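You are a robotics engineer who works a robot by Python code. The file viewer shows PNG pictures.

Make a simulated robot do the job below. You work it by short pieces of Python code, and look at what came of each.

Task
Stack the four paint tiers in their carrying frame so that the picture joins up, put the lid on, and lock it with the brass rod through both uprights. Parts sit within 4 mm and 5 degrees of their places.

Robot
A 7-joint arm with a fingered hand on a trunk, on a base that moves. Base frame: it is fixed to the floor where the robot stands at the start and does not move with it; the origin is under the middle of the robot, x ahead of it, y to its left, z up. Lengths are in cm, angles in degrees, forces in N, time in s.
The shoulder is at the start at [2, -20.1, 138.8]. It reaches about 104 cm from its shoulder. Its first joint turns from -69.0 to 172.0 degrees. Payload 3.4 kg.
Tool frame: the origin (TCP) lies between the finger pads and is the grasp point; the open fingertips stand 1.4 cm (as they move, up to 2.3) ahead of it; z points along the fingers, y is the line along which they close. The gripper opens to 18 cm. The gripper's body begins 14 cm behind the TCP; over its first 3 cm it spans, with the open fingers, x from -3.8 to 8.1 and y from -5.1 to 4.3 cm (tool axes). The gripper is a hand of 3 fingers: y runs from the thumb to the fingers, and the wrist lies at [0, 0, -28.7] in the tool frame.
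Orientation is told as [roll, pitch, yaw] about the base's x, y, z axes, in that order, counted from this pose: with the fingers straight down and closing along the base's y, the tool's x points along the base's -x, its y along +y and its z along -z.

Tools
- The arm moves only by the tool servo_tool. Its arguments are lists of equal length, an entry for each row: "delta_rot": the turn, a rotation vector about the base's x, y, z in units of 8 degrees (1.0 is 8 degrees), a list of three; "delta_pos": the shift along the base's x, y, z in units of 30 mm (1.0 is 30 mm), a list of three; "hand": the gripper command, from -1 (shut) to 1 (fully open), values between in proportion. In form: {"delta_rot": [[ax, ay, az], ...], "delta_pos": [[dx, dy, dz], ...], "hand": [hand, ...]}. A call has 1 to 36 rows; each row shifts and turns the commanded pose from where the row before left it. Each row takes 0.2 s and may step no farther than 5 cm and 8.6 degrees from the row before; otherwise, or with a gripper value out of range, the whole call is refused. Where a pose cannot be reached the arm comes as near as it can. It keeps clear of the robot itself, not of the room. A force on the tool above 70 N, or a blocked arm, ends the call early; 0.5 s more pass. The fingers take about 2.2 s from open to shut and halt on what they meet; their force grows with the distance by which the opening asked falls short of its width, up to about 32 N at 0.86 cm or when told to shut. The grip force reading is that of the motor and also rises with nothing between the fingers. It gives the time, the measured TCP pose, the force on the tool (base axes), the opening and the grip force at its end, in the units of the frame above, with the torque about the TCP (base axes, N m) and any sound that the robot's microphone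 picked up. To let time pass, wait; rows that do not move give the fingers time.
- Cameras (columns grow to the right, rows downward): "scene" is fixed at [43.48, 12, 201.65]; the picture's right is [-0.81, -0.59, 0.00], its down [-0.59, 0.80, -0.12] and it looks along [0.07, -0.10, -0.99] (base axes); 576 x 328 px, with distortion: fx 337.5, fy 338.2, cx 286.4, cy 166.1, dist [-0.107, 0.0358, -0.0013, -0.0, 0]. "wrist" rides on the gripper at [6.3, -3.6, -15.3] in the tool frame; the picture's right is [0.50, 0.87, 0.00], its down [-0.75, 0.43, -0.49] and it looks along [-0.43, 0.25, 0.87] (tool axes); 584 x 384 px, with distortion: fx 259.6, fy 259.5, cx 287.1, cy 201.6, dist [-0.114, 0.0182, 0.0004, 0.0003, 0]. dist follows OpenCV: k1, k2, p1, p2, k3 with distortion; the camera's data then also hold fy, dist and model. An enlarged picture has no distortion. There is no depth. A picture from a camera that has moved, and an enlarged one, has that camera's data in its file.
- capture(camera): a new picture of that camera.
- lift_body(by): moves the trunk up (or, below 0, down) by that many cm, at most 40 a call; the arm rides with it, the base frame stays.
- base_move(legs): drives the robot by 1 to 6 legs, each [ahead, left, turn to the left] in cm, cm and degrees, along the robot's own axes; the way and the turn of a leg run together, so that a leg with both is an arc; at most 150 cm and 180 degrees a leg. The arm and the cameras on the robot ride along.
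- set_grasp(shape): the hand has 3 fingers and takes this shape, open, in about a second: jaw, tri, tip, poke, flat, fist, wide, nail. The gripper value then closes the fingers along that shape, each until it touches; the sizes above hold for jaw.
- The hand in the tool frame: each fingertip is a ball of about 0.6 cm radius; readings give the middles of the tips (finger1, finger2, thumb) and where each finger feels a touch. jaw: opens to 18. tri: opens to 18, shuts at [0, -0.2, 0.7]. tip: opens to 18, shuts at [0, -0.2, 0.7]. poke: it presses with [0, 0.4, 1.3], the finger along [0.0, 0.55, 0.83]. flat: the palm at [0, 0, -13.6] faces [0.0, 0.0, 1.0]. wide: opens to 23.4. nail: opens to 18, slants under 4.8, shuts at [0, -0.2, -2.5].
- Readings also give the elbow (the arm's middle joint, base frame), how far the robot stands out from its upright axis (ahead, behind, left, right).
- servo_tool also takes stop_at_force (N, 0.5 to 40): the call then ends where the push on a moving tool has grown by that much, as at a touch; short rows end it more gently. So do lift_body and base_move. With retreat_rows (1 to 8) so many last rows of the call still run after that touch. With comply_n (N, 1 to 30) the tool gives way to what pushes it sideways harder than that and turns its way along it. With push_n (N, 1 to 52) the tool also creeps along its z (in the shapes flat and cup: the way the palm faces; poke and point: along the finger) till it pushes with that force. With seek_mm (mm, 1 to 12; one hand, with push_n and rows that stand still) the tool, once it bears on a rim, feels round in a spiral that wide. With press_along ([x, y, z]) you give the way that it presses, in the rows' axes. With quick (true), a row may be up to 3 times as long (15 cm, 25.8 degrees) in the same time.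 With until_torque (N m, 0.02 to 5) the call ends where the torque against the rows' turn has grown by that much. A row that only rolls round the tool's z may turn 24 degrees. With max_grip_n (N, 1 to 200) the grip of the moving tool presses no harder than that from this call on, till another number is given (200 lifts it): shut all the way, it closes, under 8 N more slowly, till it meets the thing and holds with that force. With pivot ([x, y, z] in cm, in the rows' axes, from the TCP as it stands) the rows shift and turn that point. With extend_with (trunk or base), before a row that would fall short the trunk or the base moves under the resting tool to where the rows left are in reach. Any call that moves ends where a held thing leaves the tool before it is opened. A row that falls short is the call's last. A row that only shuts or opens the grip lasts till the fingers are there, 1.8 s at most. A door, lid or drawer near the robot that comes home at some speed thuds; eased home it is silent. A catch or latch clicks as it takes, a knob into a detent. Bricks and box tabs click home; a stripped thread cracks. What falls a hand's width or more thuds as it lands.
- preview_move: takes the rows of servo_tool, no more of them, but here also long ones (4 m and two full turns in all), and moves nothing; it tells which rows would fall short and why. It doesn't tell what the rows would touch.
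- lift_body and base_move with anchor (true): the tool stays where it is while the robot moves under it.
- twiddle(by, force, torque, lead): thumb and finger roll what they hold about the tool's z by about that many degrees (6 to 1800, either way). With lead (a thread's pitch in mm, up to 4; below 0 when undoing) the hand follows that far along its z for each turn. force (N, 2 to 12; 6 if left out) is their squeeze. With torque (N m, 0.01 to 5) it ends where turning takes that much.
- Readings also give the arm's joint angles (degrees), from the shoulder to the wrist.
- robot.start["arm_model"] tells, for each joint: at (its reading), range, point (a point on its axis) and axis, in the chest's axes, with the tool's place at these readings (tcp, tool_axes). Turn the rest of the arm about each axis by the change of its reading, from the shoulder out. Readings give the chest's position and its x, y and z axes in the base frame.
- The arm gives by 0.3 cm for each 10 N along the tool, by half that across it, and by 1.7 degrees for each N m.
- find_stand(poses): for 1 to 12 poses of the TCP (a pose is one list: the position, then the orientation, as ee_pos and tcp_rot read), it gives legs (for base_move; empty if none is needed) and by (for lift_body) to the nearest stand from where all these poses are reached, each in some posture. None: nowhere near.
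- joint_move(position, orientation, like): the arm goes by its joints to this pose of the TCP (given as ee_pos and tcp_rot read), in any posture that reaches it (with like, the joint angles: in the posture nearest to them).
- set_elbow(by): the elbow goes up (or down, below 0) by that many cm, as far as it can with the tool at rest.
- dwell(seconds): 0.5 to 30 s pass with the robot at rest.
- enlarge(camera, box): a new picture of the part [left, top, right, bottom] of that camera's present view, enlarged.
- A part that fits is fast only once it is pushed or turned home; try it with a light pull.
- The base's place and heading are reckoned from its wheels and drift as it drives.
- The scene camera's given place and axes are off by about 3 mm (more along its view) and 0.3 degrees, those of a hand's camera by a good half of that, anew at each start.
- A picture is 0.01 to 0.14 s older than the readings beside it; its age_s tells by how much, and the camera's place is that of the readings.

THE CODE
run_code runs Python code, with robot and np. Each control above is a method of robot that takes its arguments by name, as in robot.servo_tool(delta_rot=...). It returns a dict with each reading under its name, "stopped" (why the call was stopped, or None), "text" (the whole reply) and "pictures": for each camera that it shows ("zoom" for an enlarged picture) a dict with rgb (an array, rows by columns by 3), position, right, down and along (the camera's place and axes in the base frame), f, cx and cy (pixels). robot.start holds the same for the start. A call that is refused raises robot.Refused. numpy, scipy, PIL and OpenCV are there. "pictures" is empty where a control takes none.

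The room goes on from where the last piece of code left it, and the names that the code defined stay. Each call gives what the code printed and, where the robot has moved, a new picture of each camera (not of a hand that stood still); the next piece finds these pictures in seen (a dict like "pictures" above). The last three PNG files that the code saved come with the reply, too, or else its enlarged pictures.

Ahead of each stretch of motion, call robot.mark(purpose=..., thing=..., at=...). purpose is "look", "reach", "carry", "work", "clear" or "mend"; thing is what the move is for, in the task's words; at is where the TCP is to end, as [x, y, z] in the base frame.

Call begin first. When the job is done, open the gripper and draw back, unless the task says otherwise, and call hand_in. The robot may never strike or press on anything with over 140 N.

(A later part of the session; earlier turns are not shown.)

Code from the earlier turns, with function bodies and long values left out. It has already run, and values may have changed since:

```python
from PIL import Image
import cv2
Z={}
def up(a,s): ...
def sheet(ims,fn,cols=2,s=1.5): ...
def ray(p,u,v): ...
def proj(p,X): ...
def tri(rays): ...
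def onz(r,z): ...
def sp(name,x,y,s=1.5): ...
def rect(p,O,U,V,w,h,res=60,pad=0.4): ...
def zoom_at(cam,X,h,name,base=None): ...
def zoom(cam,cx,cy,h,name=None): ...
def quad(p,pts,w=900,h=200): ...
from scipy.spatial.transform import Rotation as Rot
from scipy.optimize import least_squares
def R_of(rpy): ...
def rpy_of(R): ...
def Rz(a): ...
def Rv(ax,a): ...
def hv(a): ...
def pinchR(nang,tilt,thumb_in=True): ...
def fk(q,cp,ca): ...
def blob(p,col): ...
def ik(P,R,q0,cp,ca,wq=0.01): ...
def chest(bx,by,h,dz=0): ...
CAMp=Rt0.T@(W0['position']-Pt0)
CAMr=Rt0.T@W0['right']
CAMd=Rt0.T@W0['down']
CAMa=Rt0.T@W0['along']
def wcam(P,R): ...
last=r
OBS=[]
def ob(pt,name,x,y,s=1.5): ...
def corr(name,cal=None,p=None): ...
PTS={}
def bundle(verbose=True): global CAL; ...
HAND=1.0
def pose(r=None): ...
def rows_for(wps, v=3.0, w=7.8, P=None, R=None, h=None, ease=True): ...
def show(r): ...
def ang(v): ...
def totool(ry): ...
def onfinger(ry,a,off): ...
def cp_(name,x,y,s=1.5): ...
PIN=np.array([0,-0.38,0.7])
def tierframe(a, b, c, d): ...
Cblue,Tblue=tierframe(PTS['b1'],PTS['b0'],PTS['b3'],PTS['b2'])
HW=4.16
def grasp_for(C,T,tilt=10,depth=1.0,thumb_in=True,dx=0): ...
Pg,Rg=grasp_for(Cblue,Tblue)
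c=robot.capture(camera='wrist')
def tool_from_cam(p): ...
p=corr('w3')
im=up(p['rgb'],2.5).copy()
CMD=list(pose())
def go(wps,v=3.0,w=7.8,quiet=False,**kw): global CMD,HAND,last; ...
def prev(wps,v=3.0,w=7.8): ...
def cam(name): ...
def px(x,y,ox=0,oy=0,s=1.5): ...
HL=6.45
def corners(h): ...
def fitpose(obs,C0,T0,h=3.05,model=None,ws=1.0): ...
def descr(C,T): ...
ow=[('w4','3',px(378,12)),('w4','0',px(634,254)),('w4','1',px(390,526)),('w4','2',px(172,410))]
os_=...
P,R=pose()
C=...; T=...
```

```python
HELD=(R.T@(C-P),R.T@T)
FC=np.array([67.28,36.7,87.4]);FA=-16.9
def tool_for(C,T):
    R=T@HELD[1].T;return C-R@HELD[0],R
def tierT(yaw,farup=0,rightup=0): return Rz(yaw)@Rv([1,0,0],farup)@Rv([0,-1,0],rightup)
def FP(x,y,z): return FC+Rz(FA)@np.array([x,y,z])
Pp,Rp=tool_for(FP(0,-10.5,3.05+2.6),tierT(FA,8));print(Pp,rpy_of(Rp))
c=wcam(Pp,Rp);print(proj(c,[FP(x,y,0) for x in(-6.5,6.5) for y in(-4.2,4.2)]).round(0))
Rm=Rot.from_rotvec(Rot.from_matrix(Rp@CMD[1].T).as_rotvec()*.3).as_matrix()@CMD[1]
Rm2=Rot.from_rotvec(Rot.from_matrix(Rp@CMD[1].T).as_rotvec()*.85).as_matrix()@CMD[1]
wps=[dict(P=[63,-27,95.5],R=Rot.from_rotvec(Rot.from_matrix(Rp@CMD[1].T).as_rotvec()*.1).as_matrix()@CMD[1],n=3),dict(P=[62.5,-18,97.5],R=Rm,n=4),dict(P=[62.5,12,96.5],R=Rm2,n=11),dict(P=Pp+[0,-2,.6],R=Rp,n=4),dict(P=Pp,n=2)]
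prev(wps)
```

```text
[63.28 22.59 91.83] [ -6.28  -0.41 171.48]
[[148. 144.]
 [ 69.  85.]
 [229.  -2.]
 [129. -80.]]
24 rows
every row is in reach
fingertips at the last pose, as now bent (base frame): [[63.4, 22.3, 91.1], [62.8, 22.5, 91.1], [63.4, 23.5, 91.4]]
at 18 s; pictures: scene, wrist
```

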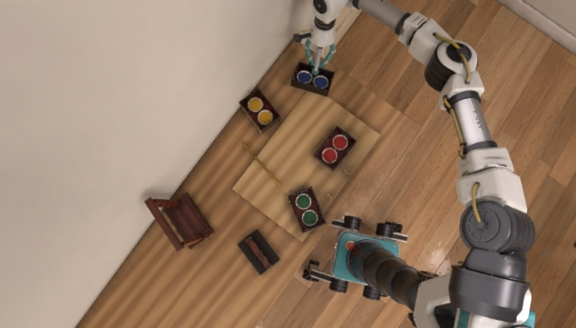

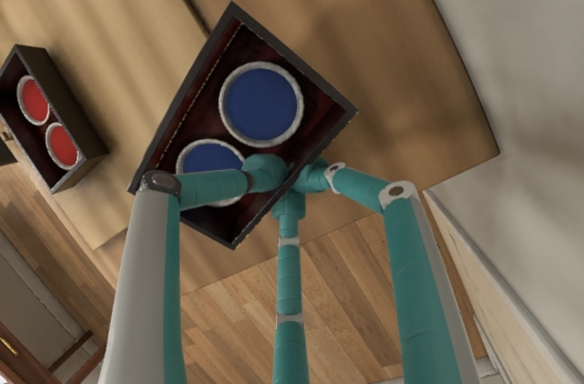

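```python
robot.mark(purpose='carry',thing='blue paint tier to the carrying frame',at=[float(x) for x in Pp])
go(wps)
Z['W5']=robot.capture(camera='wrist')['pictures']['wrist']
zoom('wrist',265,140,260,'w5');zoom('wrist',110,90,180,'w5f');zoom('scene',195,212,80,'s5');
sheet([Z[k]['rgb'] for k in ['w5','w5f','s5']],'a.png')
```

```text
{'stopped': None, 'time_s': 23.8, 'ee_pos': [63.28, 22.45, 91.79], 'tcp_rot': [-6.2, -0.3, 171.9], 'contact_force': [0.1, -0.1, -2.4], 'ft_torque': [-0.07, 0.01, -0.01], 'width': 0.63, 'grip_force': 31.8, 'fingertips': [[0.03, 0.32, 0.7], [-0.49, 0.17, 0.66], [-0.01, -0.89, 0.52]], 'joint angles': [54.5, 28.1, -50.1, 64.0, -123.4, 88.2, -34.1], 'elbow': [41.58, -9.59, 120.24]}
['touch: [-, -, [0.0, -0.64, 0.48]]', "joints allow a turn about the tool's z of: [220.0, -140.0]"]
err [ 0.   -0.14 -0.04] [-0.1  -0.09  0.42]
at 24 s; pictures: scene, wrist, a.png
```

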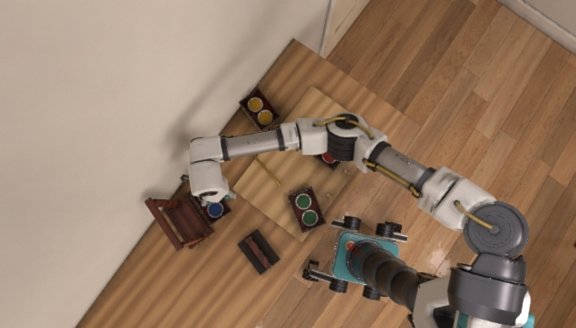

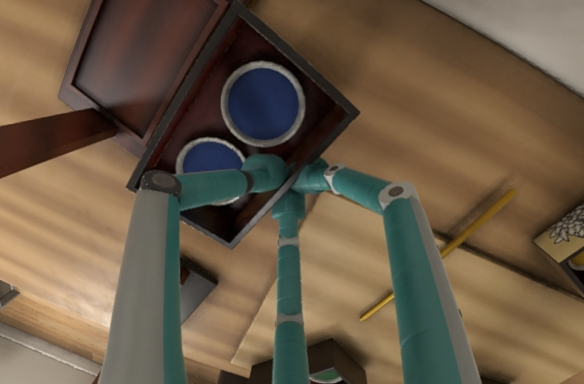

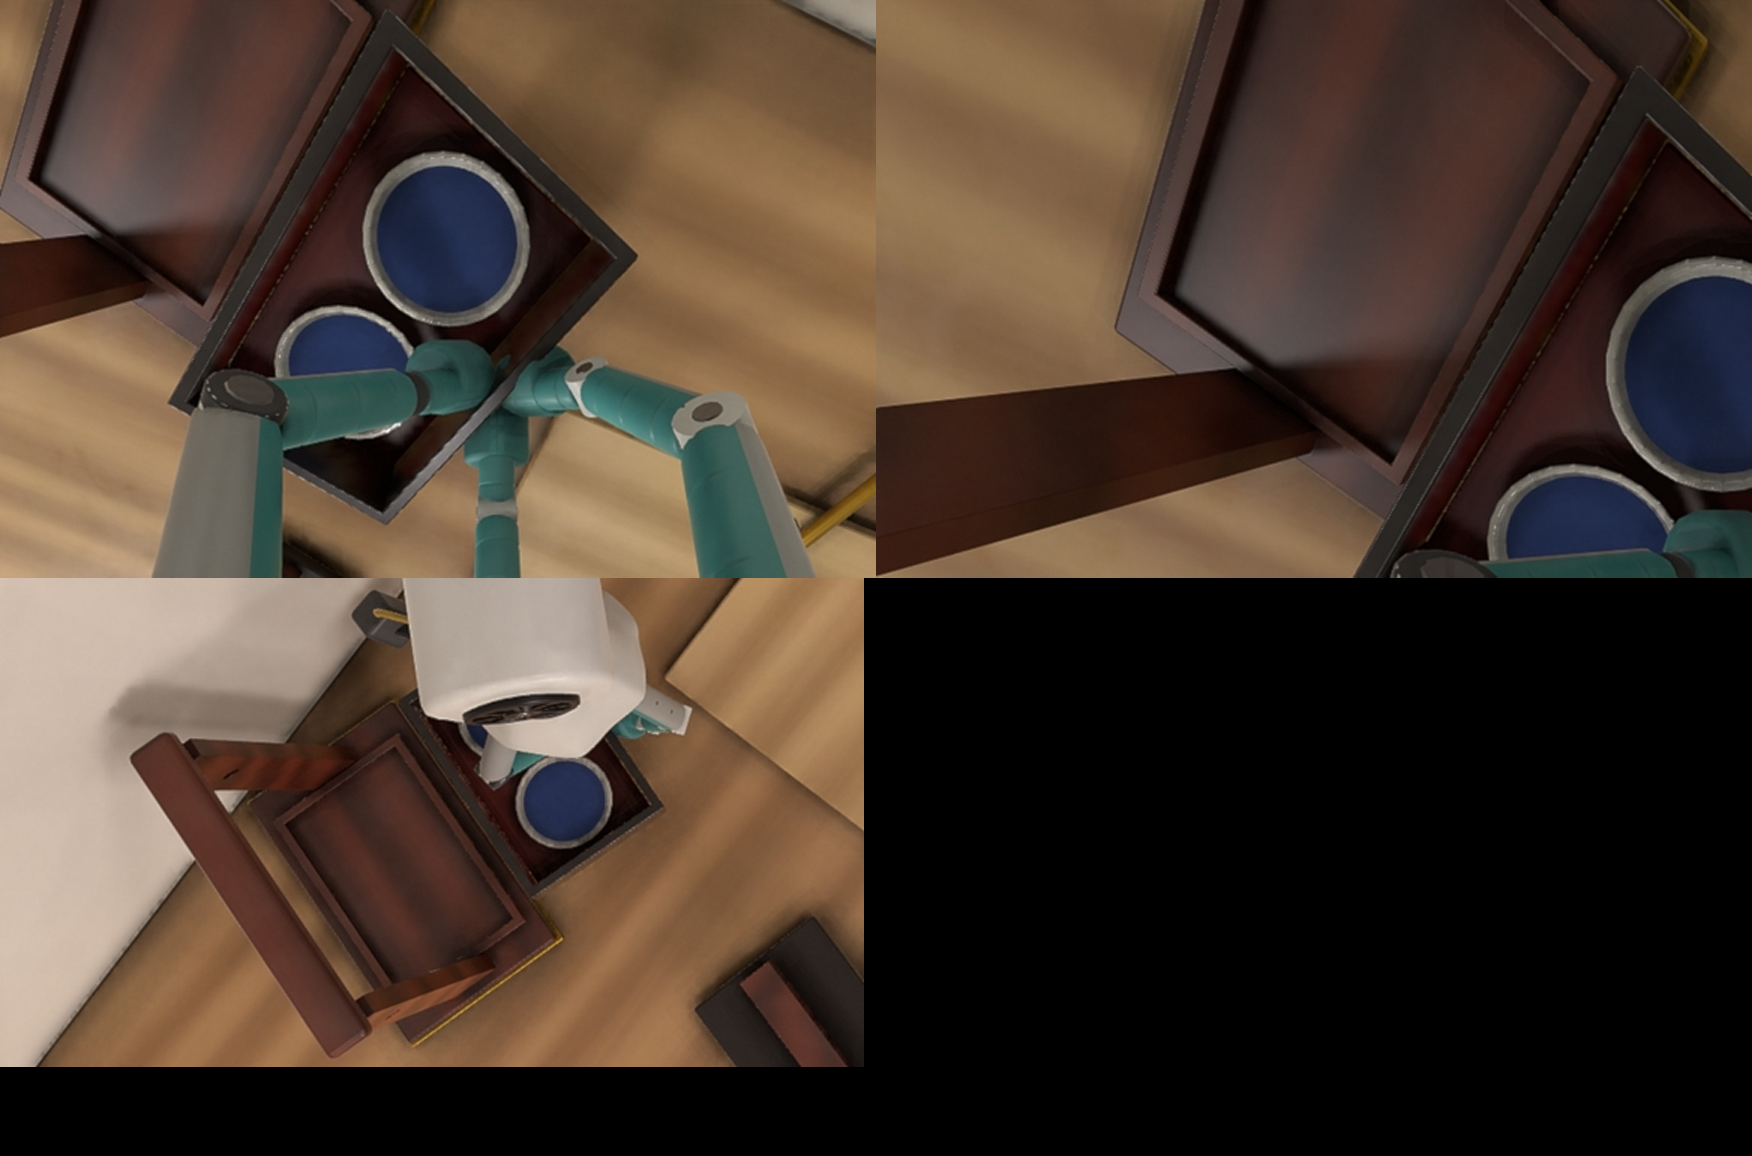

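```python
zoom('wrist',105,118,80,'w5a');zoom('wrist',215,32,64,'w5b');zoom('wrist',555,245,90,'w5y');zoom('wrist',440,255,150,'w5r')
sheet([Z[k]['rgb'] for k in ['w5a','w5b','w5y','w5r']],'a.png')
zoom('scene',190,222,56,'s5a');zoom('scene',168,222,60,'s5b')
def bright(a,g=0.6): return (255*(a/255.)**g).astype(np.uint8)
sheet([bright(Z['s5a']['rgb'])],'b.png',cols=1,s=3);sheet([bright(Z['s5b']['rgb'])],'c.png',cols=1,s=3)
```

```text
at 24 s; pictures: a.png, b.png, c.png
```

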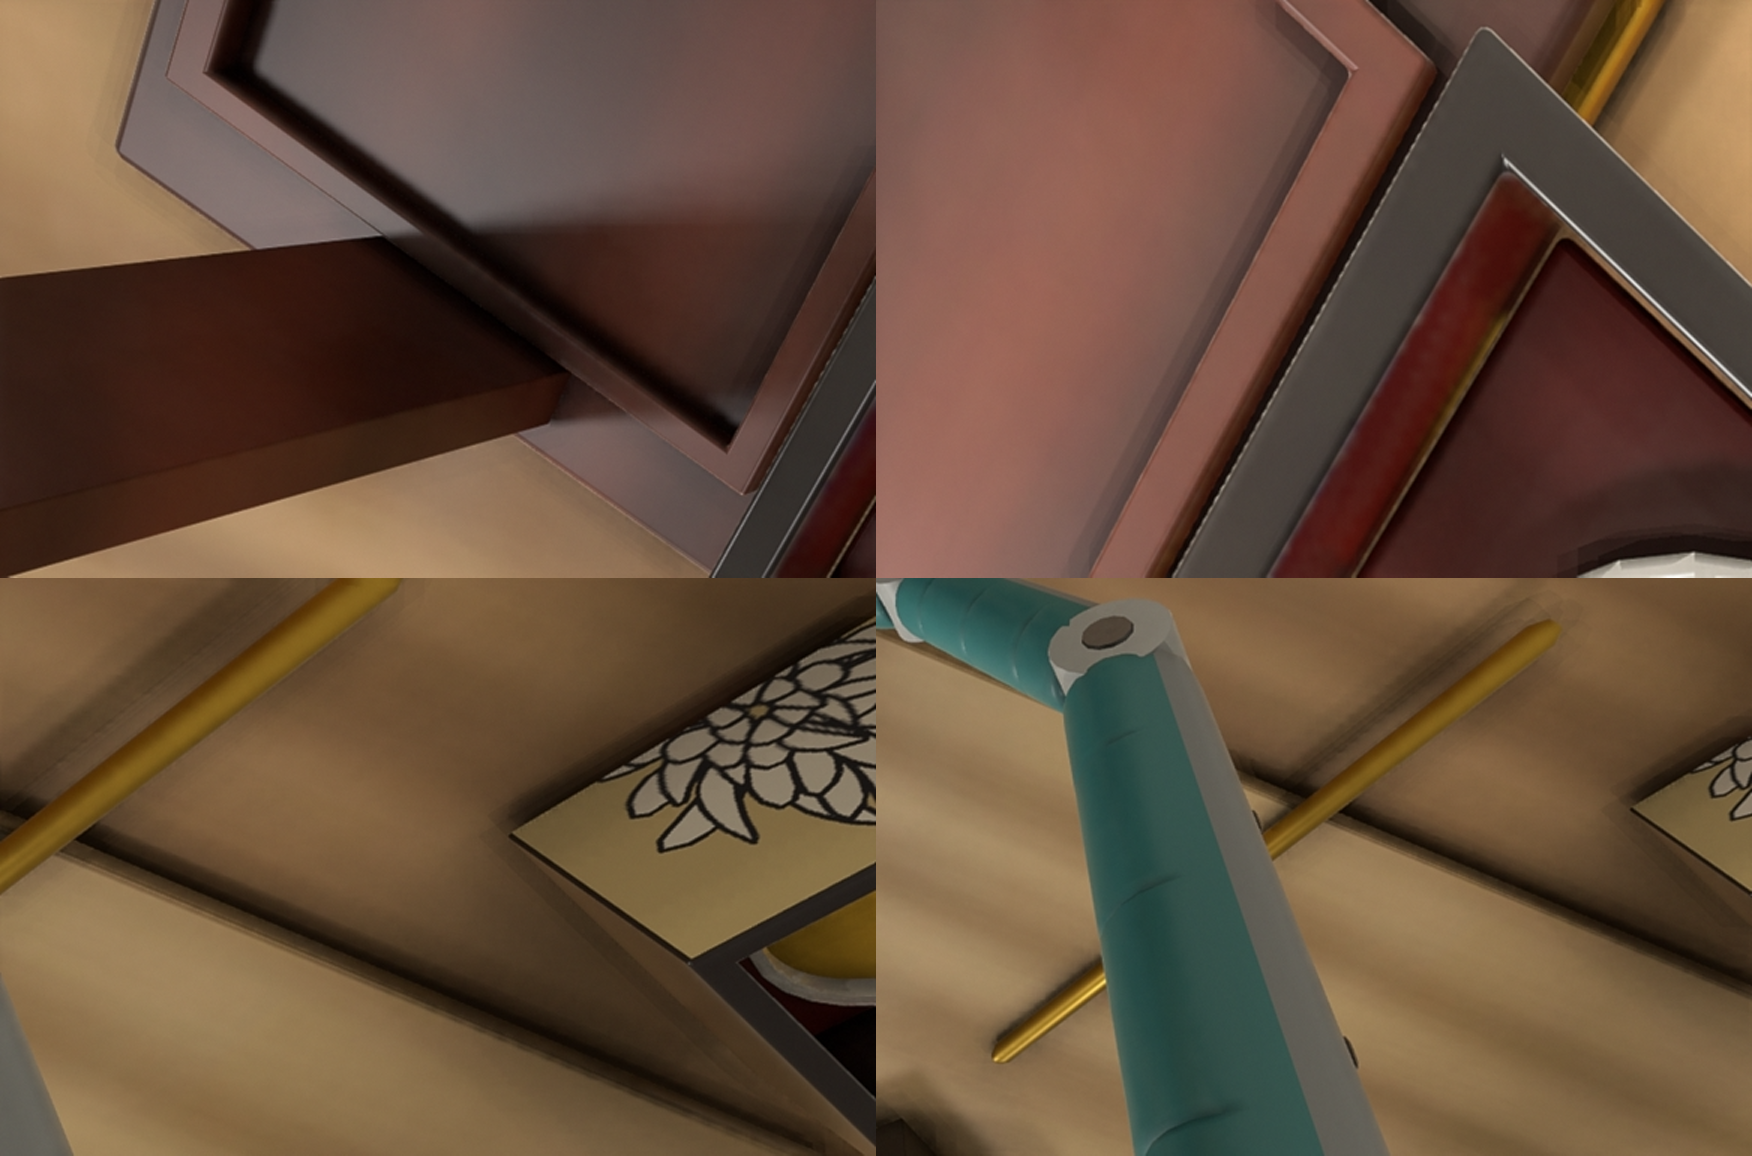

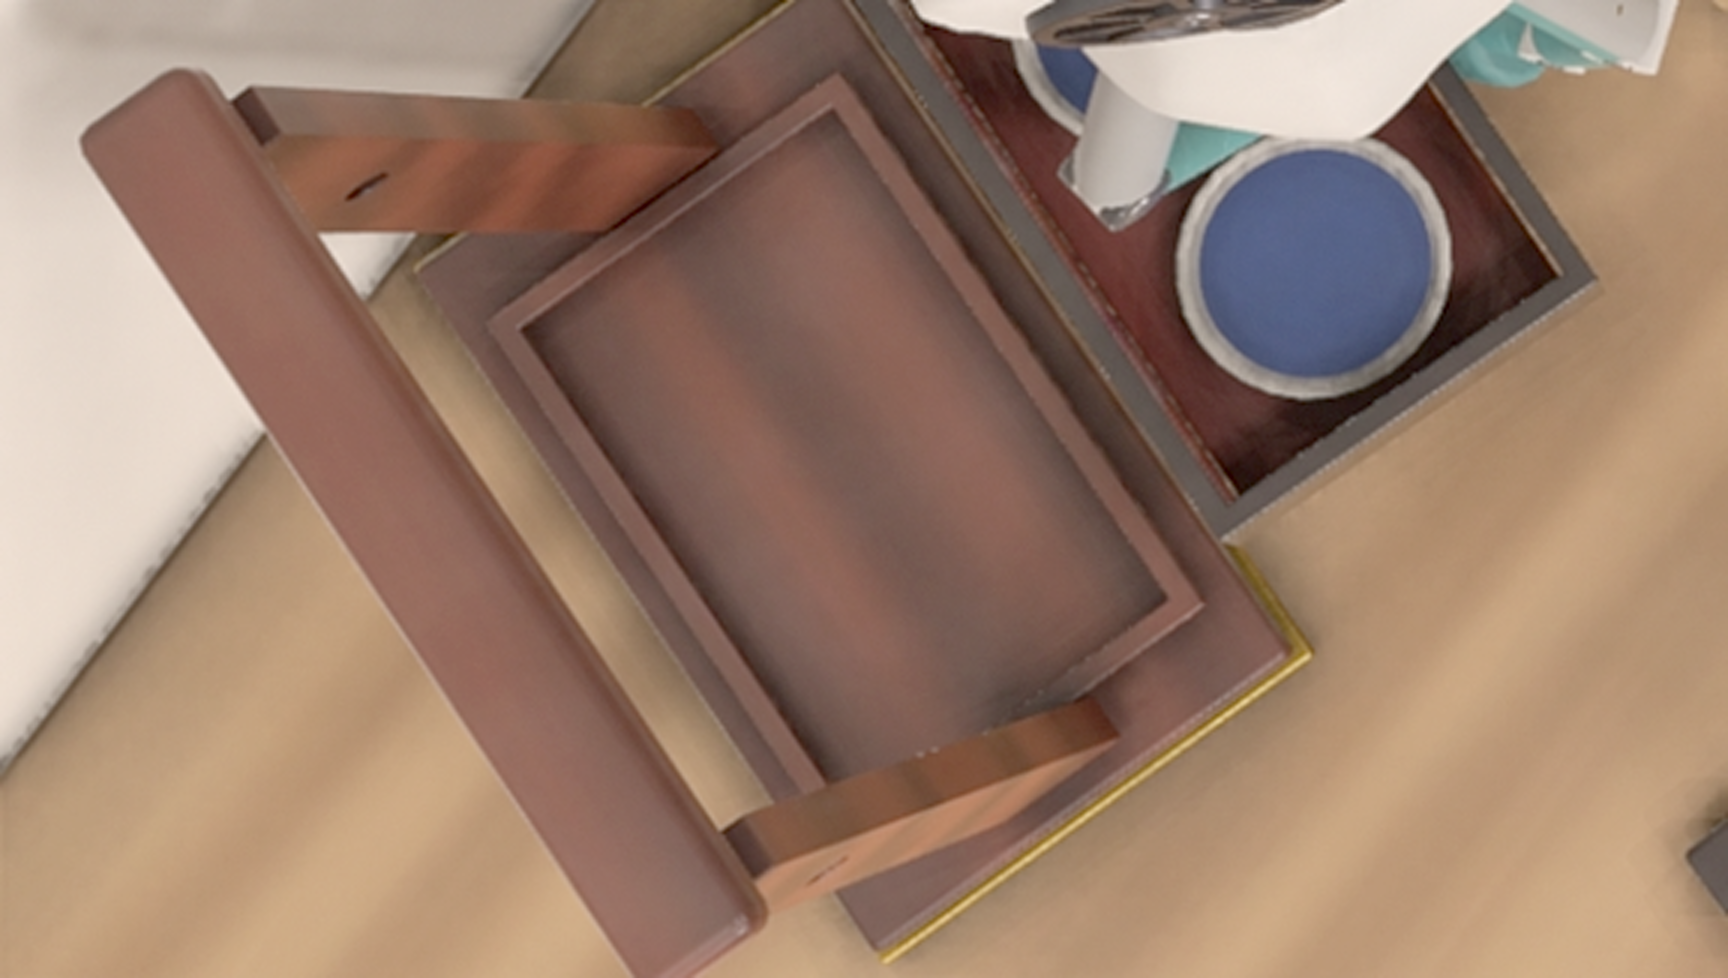

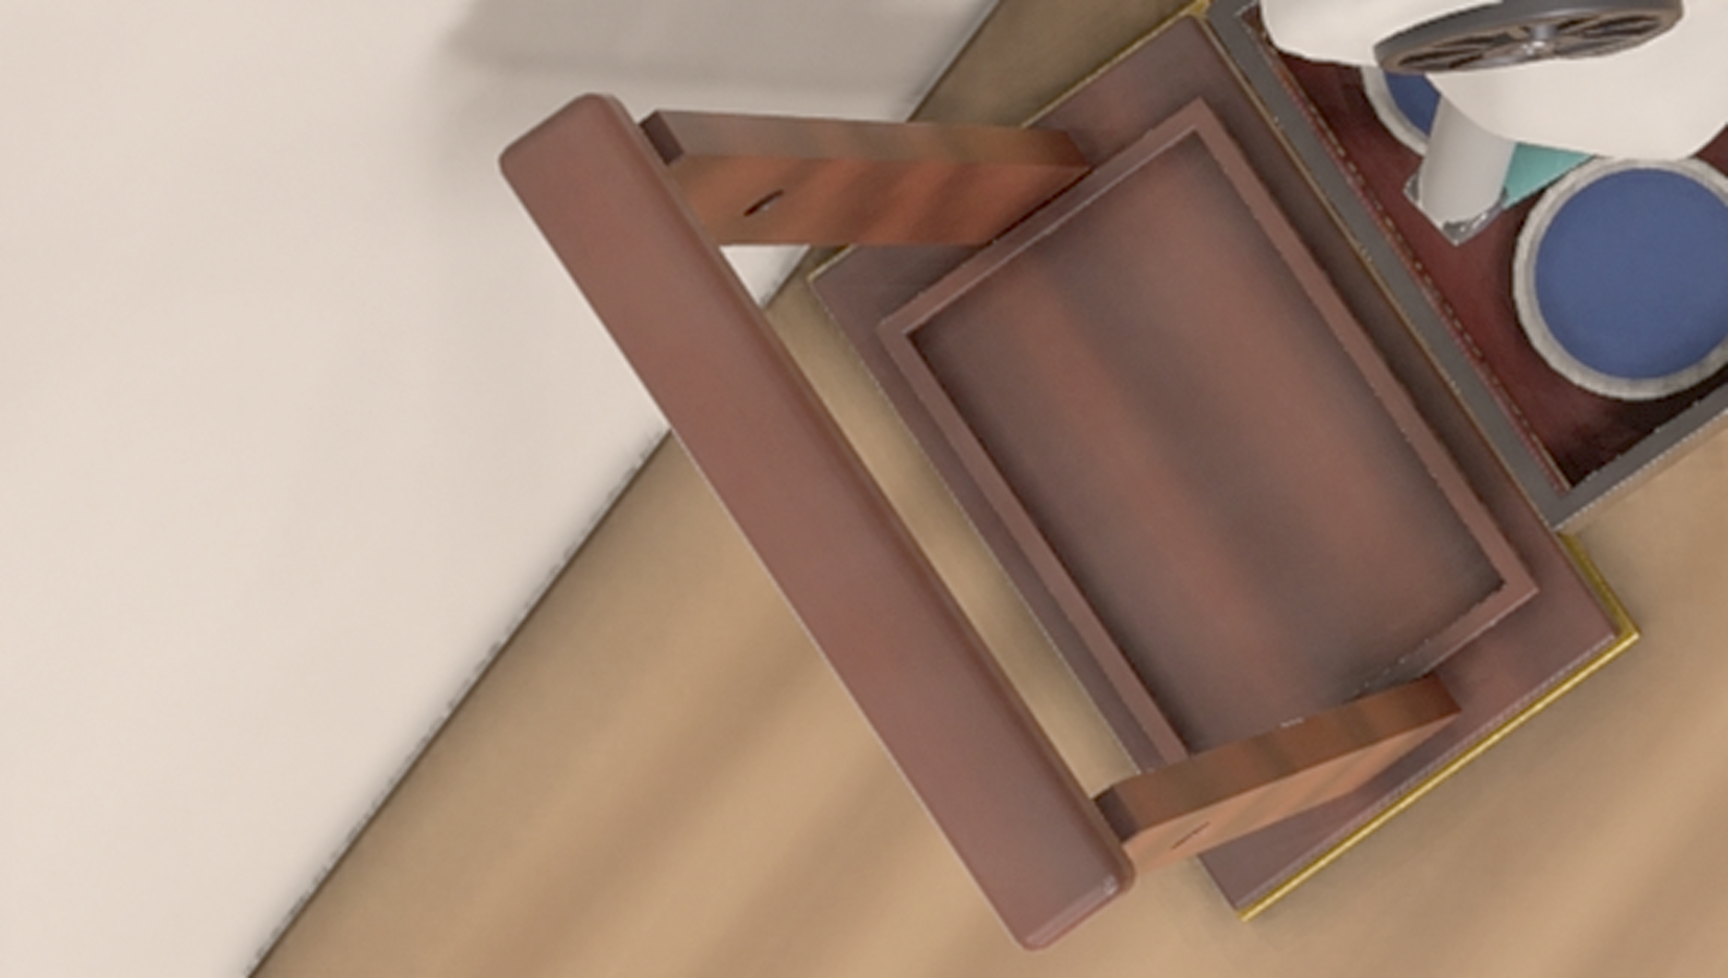

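```python
def ob2(pt,name,x,y,ox=0,oy=0,s=1.5): OBS.append((pt,name)+px(x,y,ox,oy,s))
OBS[:]=[o for o in OBS if not o[0].startswith('f_')]
for k,xy in dict(fA=(1204,603),fB=(838,73),fAi=(1169,598),fBi=(833,108),fU=(1119,737)).items(): ob2(k,'s5a',*xy,s=3)
for k,xy in dict(fA=(742,494),fAi=(727,451),fU=(549,424)).items(): ob2(k,'w5a',*xy)
for k,xy in dict(fB=(1428,64),fBi=(1356,70)).items(): ob2(k,'w5b',*xy,ox=876)
ob2('yb1','w5y',508,835,oy=578);ob2('y1','w5y',690,962,oy=578)
ob2('rodF','w5r',1560,625,876,578);ob2('rodN','w5r',993,1059,876,578)
for k in list(PTS):
    if k.startswith('f_'): del PTS[k]
bundle(False)
for k in ['fA','fB','fAi','fBi','fU','rodF','rodN','y1','yb1','tc','bc']: print(k,PTS[k])
def rr(name,x,y,ox=0,oy=0,s=1.5): return ray(cam(name),*px(x,y,ox,oy,s))
zr=np.mean([PTS[k][2] for k in ['fA','fB','fAi','fBi']])
fC=onz(rr('s5a',487,323,s=3),zr);fD=onz(rr('w5a',166,75),zr);fCi=onz(rr('s5a',520,329,s=3),zr);fDi=onz(rr('w5a',203,72),zr)
Co,To=tierframe(PTS['fA'],PTS['fB'],fC,fD);Ci,Ti=tierframe(PTS['fAi'],PTS['fBi'],fCi,fDi);print(descr(Co,To));print(descr(Ci,Ti))
FC=(Co+Ci)/2;FA=(ang(To[:,0])+ang(Ti[:,0]))/2
def loc(X): return Rz(-FA)@(np.array(X)-FC)
for X in [PTS['fA'],PTS['fB'],fC,fD,PTS['fAi'],PTS['fBi'],fCi,fDi,PTS['fU']]: print(loc(X))
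def vline(r1,r2): # plane through two rays; returns the horizontal line constraint
    n=np.cross(r1[1],r2[1]);n/=np.linalg.norm(n);return n,n@r1[0]
def vedge(a,b,z=95):
    (n1,d1),(n2,d2)=a,b
    xy=np.linalg.solve([n1[:2],n2[:2]],[d1-n1[2]*z,d2-n2[2]*z]);return loc([xy[0],xy[1],z])
for z in(88,92): print('inner near edge',vedge(vline(rr('w5a',569,371),rr('w5a',0,511)),vline(rr('s5a',1090,696,s=3),rr('s5a',742,818,s=3)),z),'outer',vedge(vline(rr('w5a',549,424),rr('w5a',5,577)),vline(rr('s5a',1119,737,s=3),rr('s5a',776,866,s=3)),z))
def onloc(ry,axis,val):
    o=loc(ry[0]);d=Rz(-FA)@ry[1];return o+d*(val-o[axis])/d[axis]
yn=loc(PTS['fU'])[1]
for xy in [(279,135),(252,87),(742,818),(776,866),(719,148),(694,110),(1090,696)]: print(xy,onloc(rr('s5a',*xy,s=3),1,yn))
print('holes',onloc(rr('s5a',367,186,s=3),1,0),onloc(rr('s5a',828,870,s=3),1,0))
print('bar',[onloc(rr('s5b',*xy,s=3),1,y) for xy,y in [((497,160),1.05),((600,92),-1.05),((1030,952),1.05),((1120,880),-1.05)]])
```

```text
cal [-0.12  0.21 -0.18  0.08 -0.04  0.11 -0.24 -0.03 -0.04  0.37  0.22 -0.37  0.04  0.07  0.69] rms 0.023350316451467804
  outlier y1 s_yellow 0.14
fA [59.52 34.68 87.57]
fB [71.91 30.97 87.28]
fAi [60.1  34.97 87.61]
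fBi [71.64 31.63 87.08]
fU [59.23 37.73 87.24]
rodF [68.97  4.34 87.19]
rodN [49.38  8.45 87.19]
y1 [65.49 -2.2  89.75]
yb1 [65.49 -2.15 86.35]
tc [ 78.37 -37.5   85.72]
bc [ 32.1  -26.71  86.5 ]
C [66.93 36.9  87.4 ] yaw -17.1  far-up -0.3  right-up -0.6
C [66.91 36.94 87.37] yaw -17.0  far-up 0.3  right-up -1.3
[-6.42 -4.31  0.18]
[ 6.51 -4.23 -0.11]
[6.48 4.19 0.  ]
[-6.53  4.29  0.  ]
[-5.95 -3.86  0.23]
[ 6.06 -3.68 -0.3 ]
[6.   3.72 0.  ]
[-6.15  3.89  0.  ]
[-7.59 -1.47 -0.15]
inner near edge [-6.61 -1.49  0.62] outer [-7.59 -1.49  0.62]
inner near edge [-6.62 -1.5   4.62] outer [-7.6  -1.49  4.62]
(279, 135) [ 6.6  -1.47 22.43]
(252, 87) [ 7.55 -1.47 22.21]
(742, 818) [-6.69 -1.47 22.24]
(776, 866) [-7.62 -1.47 22.17]
(719, 148) [ 6.66 -1.47 -0.02]
(694, 110) [ 7.6  -1.47 -0.08]
(1090, 696) [-6.6  -1.47  0.09]
holes [ 6.7   0.   15.28] [-7.59 -0.   15.23]
bar [array([ 8.32,  1.05, 22.84]), array([ 8.24, -1.05, 22.9 ]), array([-8.2 ,  1.05, 22.64]), array([-8.15, -1.05, 23.25])]
at 24 s; pictures: none, as the robot has not moved
```

```python
HL=6.47;HW=4.2
ow=[('w5','3',px(387,10)),('w5','0',px(637,257)),('w5','1',px(387,524)),('w5','2',px(168,405))]
os_=[('s5a','1',px(1598,279,s=3)),('s5a','2',px(1222,541,s=3)),('s5','3',px(398,704,oy=578))]
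P,R=pose()
for o in (ow,ow+os_):
    C,T=fitpose(o,P+R@HELD[0],R@HELD[1]);print(descr(C,T),'in tool',R.T@(C-P),'in frame',loc(C),'far corners',loc(C+T@[-HL,HW,0]),loc(C+T@[HL,HW,0]))
# frame by wrist alone / scene alone
FM={'A':[-6.49,-4.24,0],'B':[6.49,-4.24,0],'C':[6.49,4.24,0],'D':[-6.49,4.24,0],'Ai':[-6.02,-3.78,0],'Bi':[6.02,-3.78,0],'Ci':[6.02,3.78,0],'Di':[-6.02,3.78,0]}
def fitflat(obs,M,z,x0):
    def f(x):
        res=[]
        for n,k,uv in obs:
            p=cam(n);X=np.array([x[0],x[1],z if z else x[3]])+Rz(x[2])@np.array(M[k],float)
            res+=list((proj(p,X)[0]-uv)/p['f']*np.linalg.norm(X-p['position']))
        return res
    s=least_squares(f,x0);print('rms',np.sqrt(np.mean(s.fun**2)).round(3),s.x);return s.x
fw=[('w5a','A',px(742,494)),('w5a','Ai',px(727,451)),('w5a','D',px(166,75)),('w5a','Di',px(203,72)),('w5b','B',px(1428,64,876)),('w5b','Bi',px(1356,70,876))]
fs=[('s5a',k,px(*xy,s=3)) for k,xy in dict(A=(1204,603),B=(838,73),C=(487,323),Ai=(1169,598),Bi=(833,108),Ci=(520,329)).items()]
for o in(fw,fs,fw+fs): fitflat(o,FM,None,[67,37,-17,87.4])
for o in(fw,fs): fitflat(o,FM,87.4,[67,37,-17])
for k in ['Z','r','g','y']:
    if k=='Z': ks=['b1','b0','b3','b2']
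    else: ks=[k+str(i) for i in range(4)]
    print(k,[np.linalg.norm(PTS[ks[i]]-PTS[ks[i-1]]).round(2) for i in range(4)])
```

```text
fit rms 0.017 max 0.029
C [64.07 26.43 92.8 ] yaw -17.5  far-up 9.3  right-up 0.2 in tool [ 0.21 -4.14 -0.57] in frame [  0.34 -10.86   5.41] far corners [-6.1  -6.67  6.07] [ 6.84 -6.77  6.11]
fit rms 0.068 max 0.179
C [64.06 26.51 92.75] yaw -17.2  far-up 8.1  right-up -0.1 in tool [ 0.19 -4.21 -0.5 ] in frame [  0.31 -10.79   5.36] far corners [-6.15 -6.61  5.96] [ 6.79 -6.66  5.94]
rms 0.036 [ 66.93  36.83 -17.09  87.57]
rms 0.018 [ 67.1   37.04 -16.88  86.59]
rms 0.045 [ 66.92  36.86 -17.03  87.52]
rms 0.065 [ 66.9   36.94 -17.08]
rms 0.041 [ 66.92  36.88 -16.88]
Z [np.float64(8.37), np.float64(12.94), np.float64(8.44), np.float64(12.89)]
r [np.float64(12.89), np.float64(8.43), np.float64(12.94), np.float64(8.4)]
g [np.float64(12.84), np.float64(8.47), np.float64(12.91), np.float64(8.45)]
y [np.float64(12.98), np.float64(8.35), np.float64(12.89), np.float64(8.44)]
at 24 s; pictures: none, as the robot has not moved
```

```python
HL=6.46;HW=4.21
FC=np.array([66.92,36.87,87.45]);FA=-17.0
C,T=fitpose(ow+os_,P+R@HELD[0],R@HELD[1])
Cw,Tw=fitpose(ow,P+R@HELD[0],R@HELD[1])
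HELD=(R.T@((C+Cw)/2-P),R.T@Rot.from_matrix([T,Tw]).mean().as_matrix())
def pin_in_tier(): return HELD[1].T@(PIN-HELD[0])
print(pin_in_tier())
def at_pinch(y,z,farup,x=0):
    T=tierT(FA,farup);pt=pin_in_tier()
    return tool_for(FP(pt[0]+x,y,z)-T@pt,T)
def camclear(P,R):
    c=loc(P+R@[6.8,-3.9,-16.2]);return c
Pf,Rf=at_pinch(-4.03,1.9,16.5);print(Pf,rpy_of(Rf),camclear(Pf,Rf))
P1,R1=at_pinch(-10.6,3.0,16.5)
robot.mark(purpose='carry',thing='blue paint tier into the carrying frame',at=[float(x) for x in Pf])
go([dict(P=P1,R=R1,n=5)])
zoom('wrist',200,120,240,'w6');zoom('scene',192,218,56,'s6');sheet([bright(Z['w6']['rgb'])],'a.png',cols=1,s=3);sheet([bright(Z['s6']['rgb'])],'b.png',cols=1,s=3)
```

```text
fit rms 0.065 max 0.169
fit rms 0.012 max 0.022
[ 0.37 -3.83 -1.06]
[66.01 32.38 89.94] [-13.86   1.03 172.16] [ 6.88 -3.62 19.27]
{'stopped': None, 'time_s': 25.3, 'ee_pos': [64.09, 26.1, 90.92], 'tcp_rot': [-13.5, 1.0, 172.1], 'contact_force': [0.9, 0.1, -0.9], 'ft_torque': [-0.09, 0.04, -0.04], 'width': 0.63, 'grip_force': 31.9, 'fingertips': [[0.03, 0.32, 0.7], [-0.49, 0.17, 0.66], [-0.01, -0.89, 0.52]], 'joint angles': [52.3, 27.1, -48.2, 63.3, -122.4, 80.6, -35.8], 'elbow': [40.89, -9.31, 118.83]}
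['touch: [-, -, [0.05, -0.58, 0.52]]', "joints allow a turn about the tool's z of: [230.0, -140.0]"]
err [-0.    0.01 -0.12] [-0.35  0.08 -0.07]
at 25 s; pictures: scene, wrist, a.png, b.png
```

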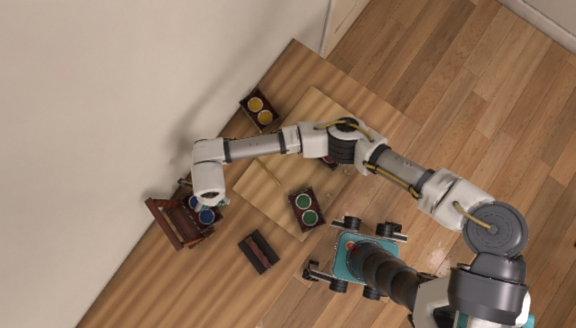

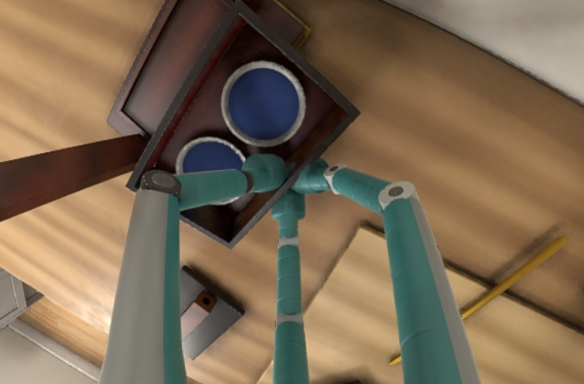

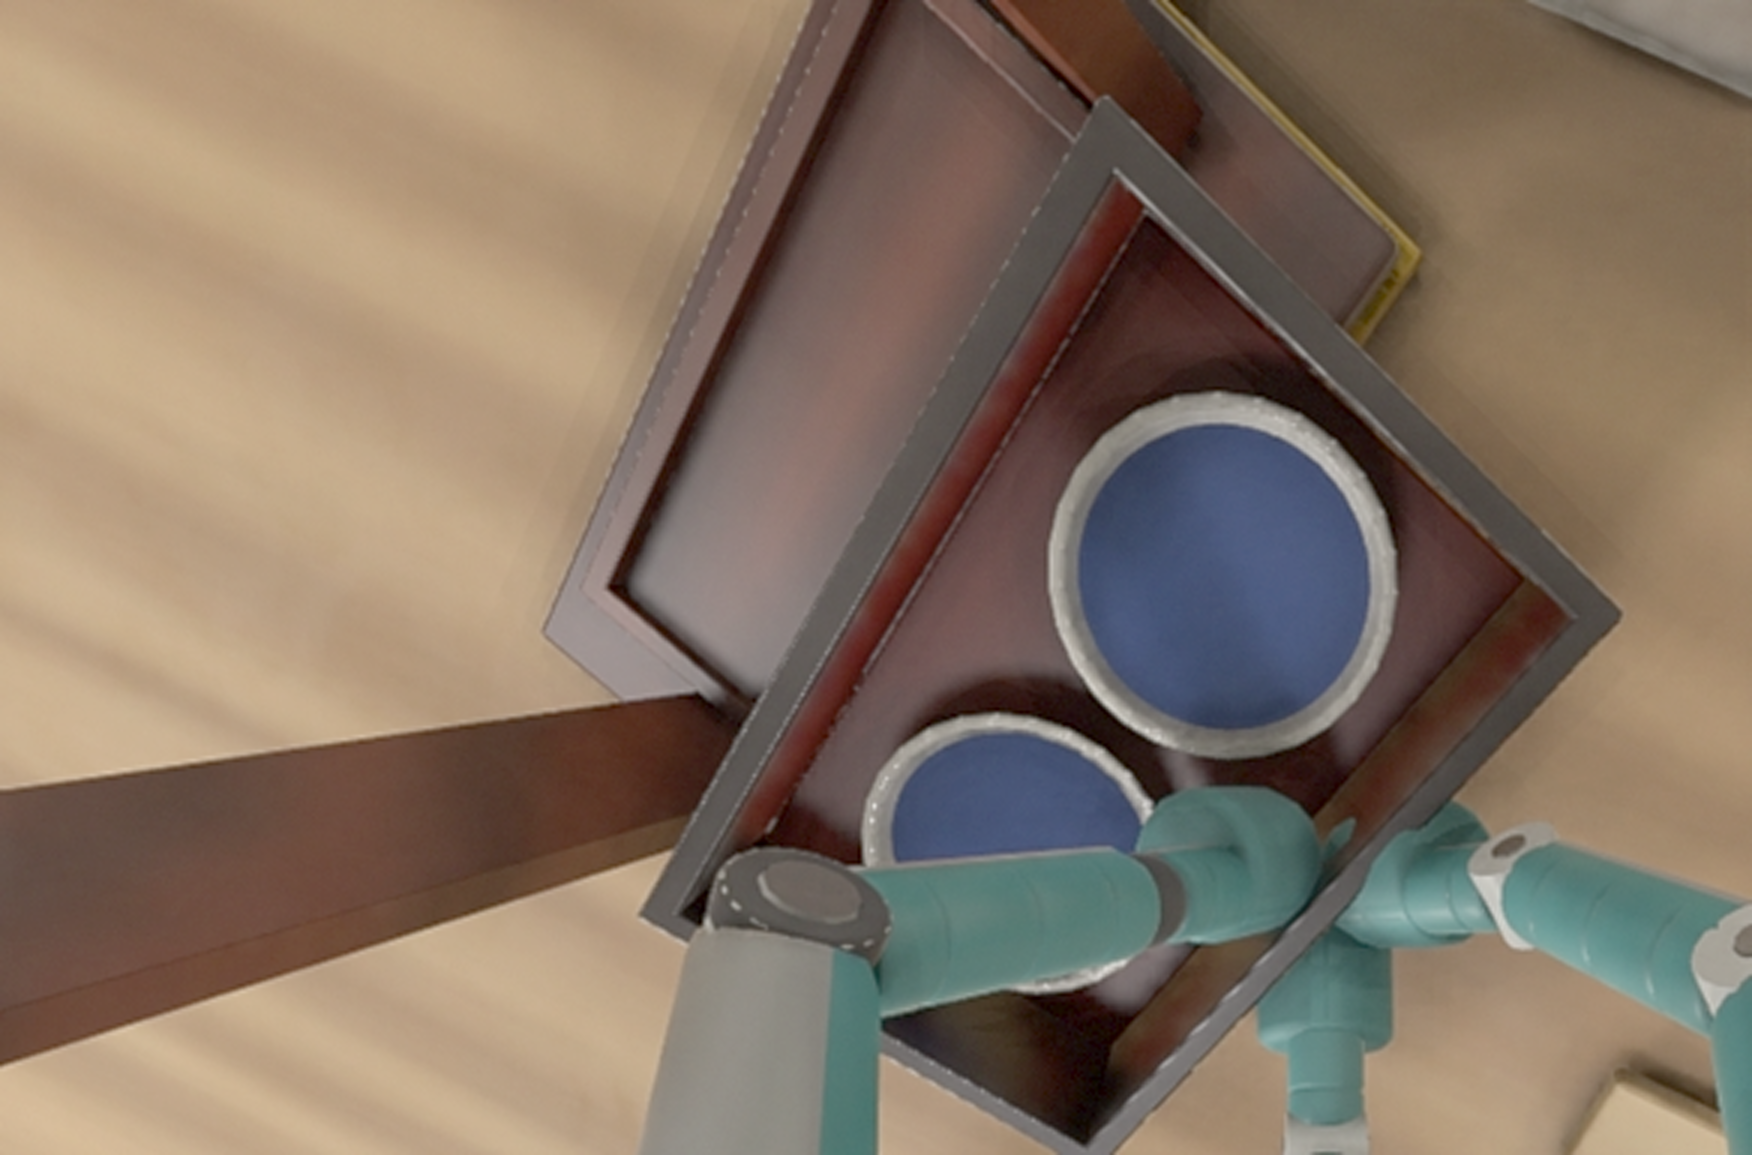

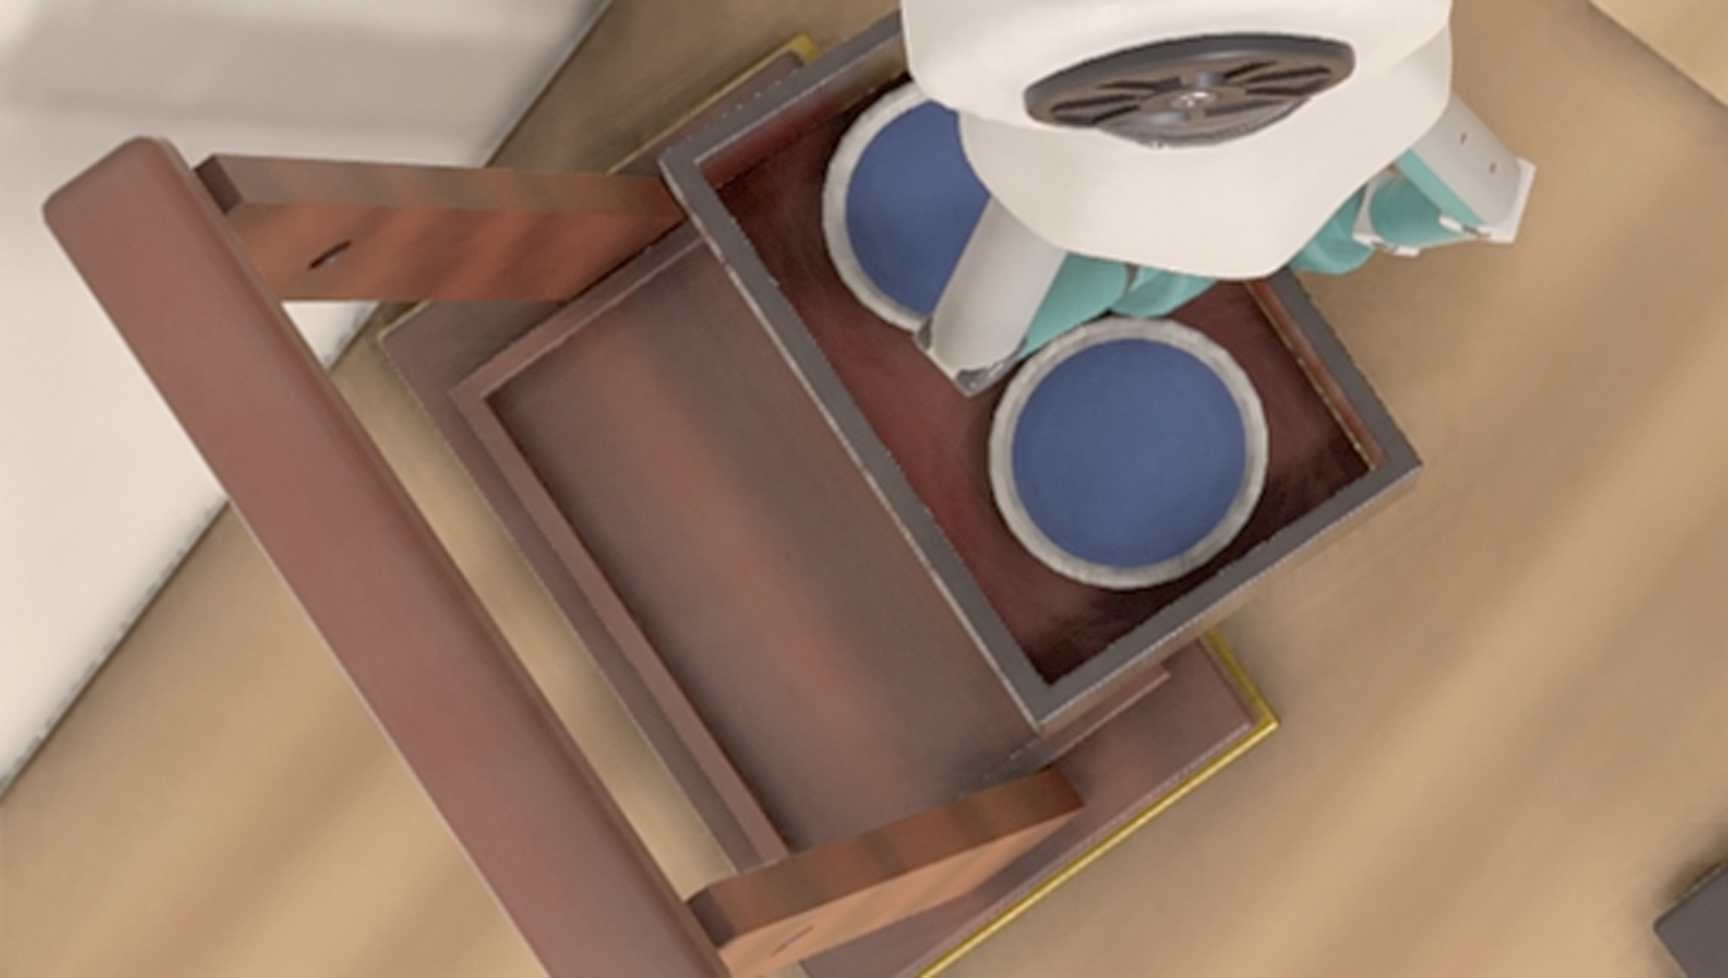

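```python
ow=[('w6','3',px(1103,92,s=3)),('w6','0',px(1623,613,s=3)),('w6','2',px(638,914,s=3))]
os_=[('s6','1',px(1423,464,s=3)),('s6','2',px(1039,726,s=3)),('s6','3',px(659,159,s=3))]
P,R=pose()
C,T=P+R@HELD[0],R@HELD[1];print('pred',descr(C,T),loc(C),loc(C+T@[-HL,HW,0]),loc(C+T@[HL,HW,0]))
for o in (ow+os_,):
    C,T=fitpose(o,P+R@HELD[0],R@HELD[1]);print(descr(C,T),'in frame',loc(C),'far corners',loc(C+T@[-HL,HW,0]),loc(C+T@[HL,HW,0]))
zc=loc(C+T@[HL,HW,0])[2]
print('cam',loc(cam('w6')['position']))
print('wrist: corner3',onloc(rr('w6',1103,92,s=3),2,zc),'rim outer',onloc(rr('w6',975,0,s=3),2,0),onloc(rr('w6',1082,112,s=3),2,0),'rim inner',onloc(rr('w6',935,0,s=3),2,0),'upright',onloc(rr('w6',992,0,s=3),2,-.6),onloc(rr('w6',1088,102,s=3),2,-.6),'D',onloc(rr('w6',583,588,s=3),2,0),onloc(rr('w6',608,590,s=3),2,0))
print('scene:',onloc(rr('s6',659,159,s=3),2,zc),onloc(rr('s6',1039,726,s=3),2,zc),'A',onloc(rr('s6',1171,673,s=3),2,0),'C',onloc(rr('s6',452,392,s=3),2,0))
zoom('wrist',205,310,90,'w6l');sheet([bright(Z['w6l']['rgb'])],'a.png',cols=1,s=2)
```

```text
pred C [64.81 29.97 92.41] yaw -17.1  far-up 16.1  right-up 0.0 [-0.   -7.21  4.96] [-6.46 -3.16  6.13] [ 6.46 -3.18  6.13]
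fit rms 0.037 max 0.079
C [64.92 29.92 92.63] yaw -17.2  far-up 16.1  right-up 0.1 in frame [ 0.12 -7.23  5.18] far corners [-6.32 -3.16  6.35] [ 6.6  -3.21  6.36]
cam [  6.15 -10.09  19.53]
wrist: corner3 [ 6.61 -3.18  6.36] rim outer [6.49 2.55 0.  ] [6.4  0.28 0.  ] rim inner [6.09 3.1  0.  ] upright [ 6.68  2.7  -0.6 ] [ 6.58  0.6  -0.6 ] D [-6.55  4.36  0.  ] [-6.19  3.89  0.  ]
scene: [ 6.55 -3.27  6.36] [-6.33 -3.18  6.36] A [-6.46 -4.28  0.  ] C [6.43 4.19 0.  ]
at 25 s; pictures: a.png
```

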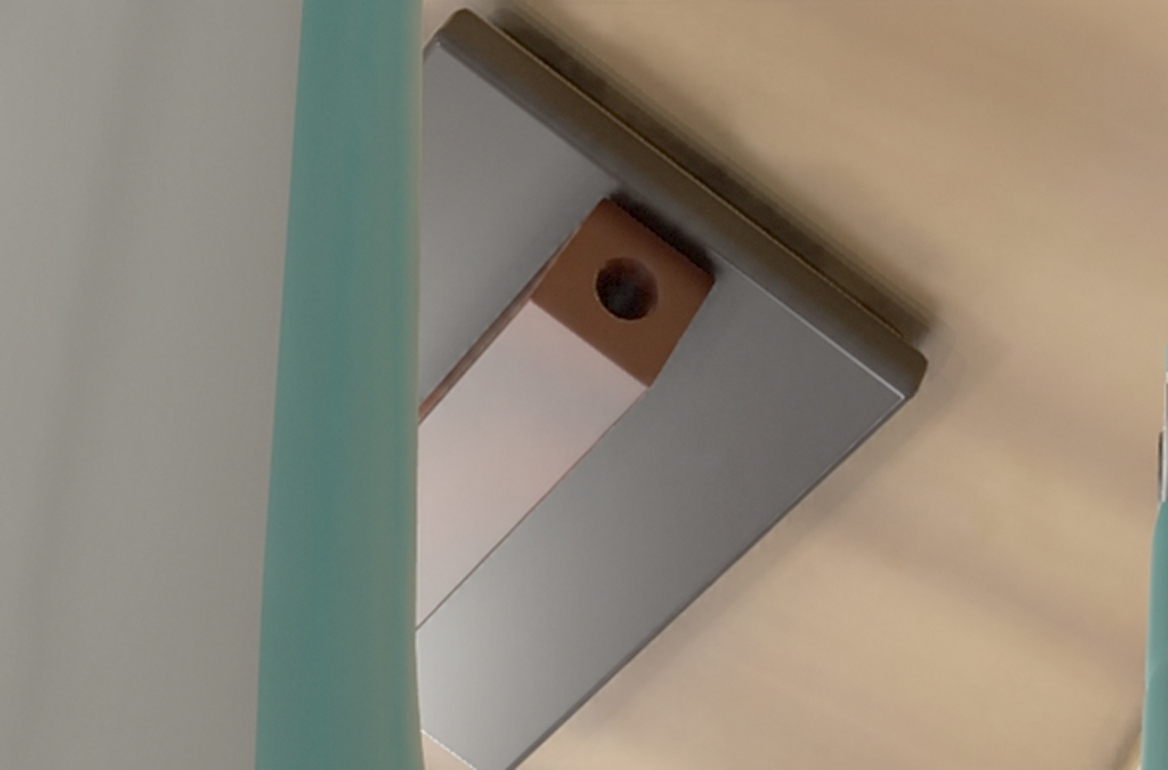

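```python
FC=FP(-0.03,0,0)
HELD=(R.T@(C-P),R.T@T);print(pin_in_tier())
hb=3.05;zp=hb+pin_in_tier()[2]
Pa,Ra=at_pinch(-10.0,zp+1.0,16.3);Pb,Rb=at_pinch(-4.0,zp+0.95,16.3)
print(loc(Pa),loc(Pb),camclear(Pb,Rb))
go([dict(P=Pa,R=Ra,n=2),dict(P=Pb,R=Rb,n=12)],stop_at_force=3.5)
zoom('wrist',200,120,240,'w7');zoom('scene',188,220,56,'s7');sheet([bright(Z['w7']['rgb'])],'a.png',cols=1,s=3);sheet([bright(Z['s7']['rgb'])],'b.png',cols=1,s=3)
```

```text
[ 0.26 -3.88 -1.28]
[  0.34 -10.53   3.36] [ 0.34 -4.53  3.31] [ 6.77 -3.52 20.09]
{'stopped': None, 'time_s': 28.7, 'ee_pos': [65.92, 32.49, 90.87], 'tcp_rot': [-13.5, 1.0, 172.1], 'contact_force': [-0.3, 0.0, -1.7], 'ft_torque': [-0.05, 0.03, 0.0], 'width': 0.63, 'grip_force': 31.7, 'fingertips': [[0.03, 0.32, 0.7], [-0.49, 0.17, 0.66], [-0.01, -0.89, 0.52]], 'joint angles': [57.9, 17.3, -49.5, 48.7, -124.4, 77.8, -38.7], 'elbow': [41.4, -1.77, 121.18]}
['touch: [-, -, [0.02, -0.62, 0.46]]', "joints allow a turn about the tool's z of: [220.0, -130.0]"]
err [0.03 0.04 0.11] [-0.19 -0.   -0.23]
at 29 s; pictures: scene, wrist, a.png, b.png
```

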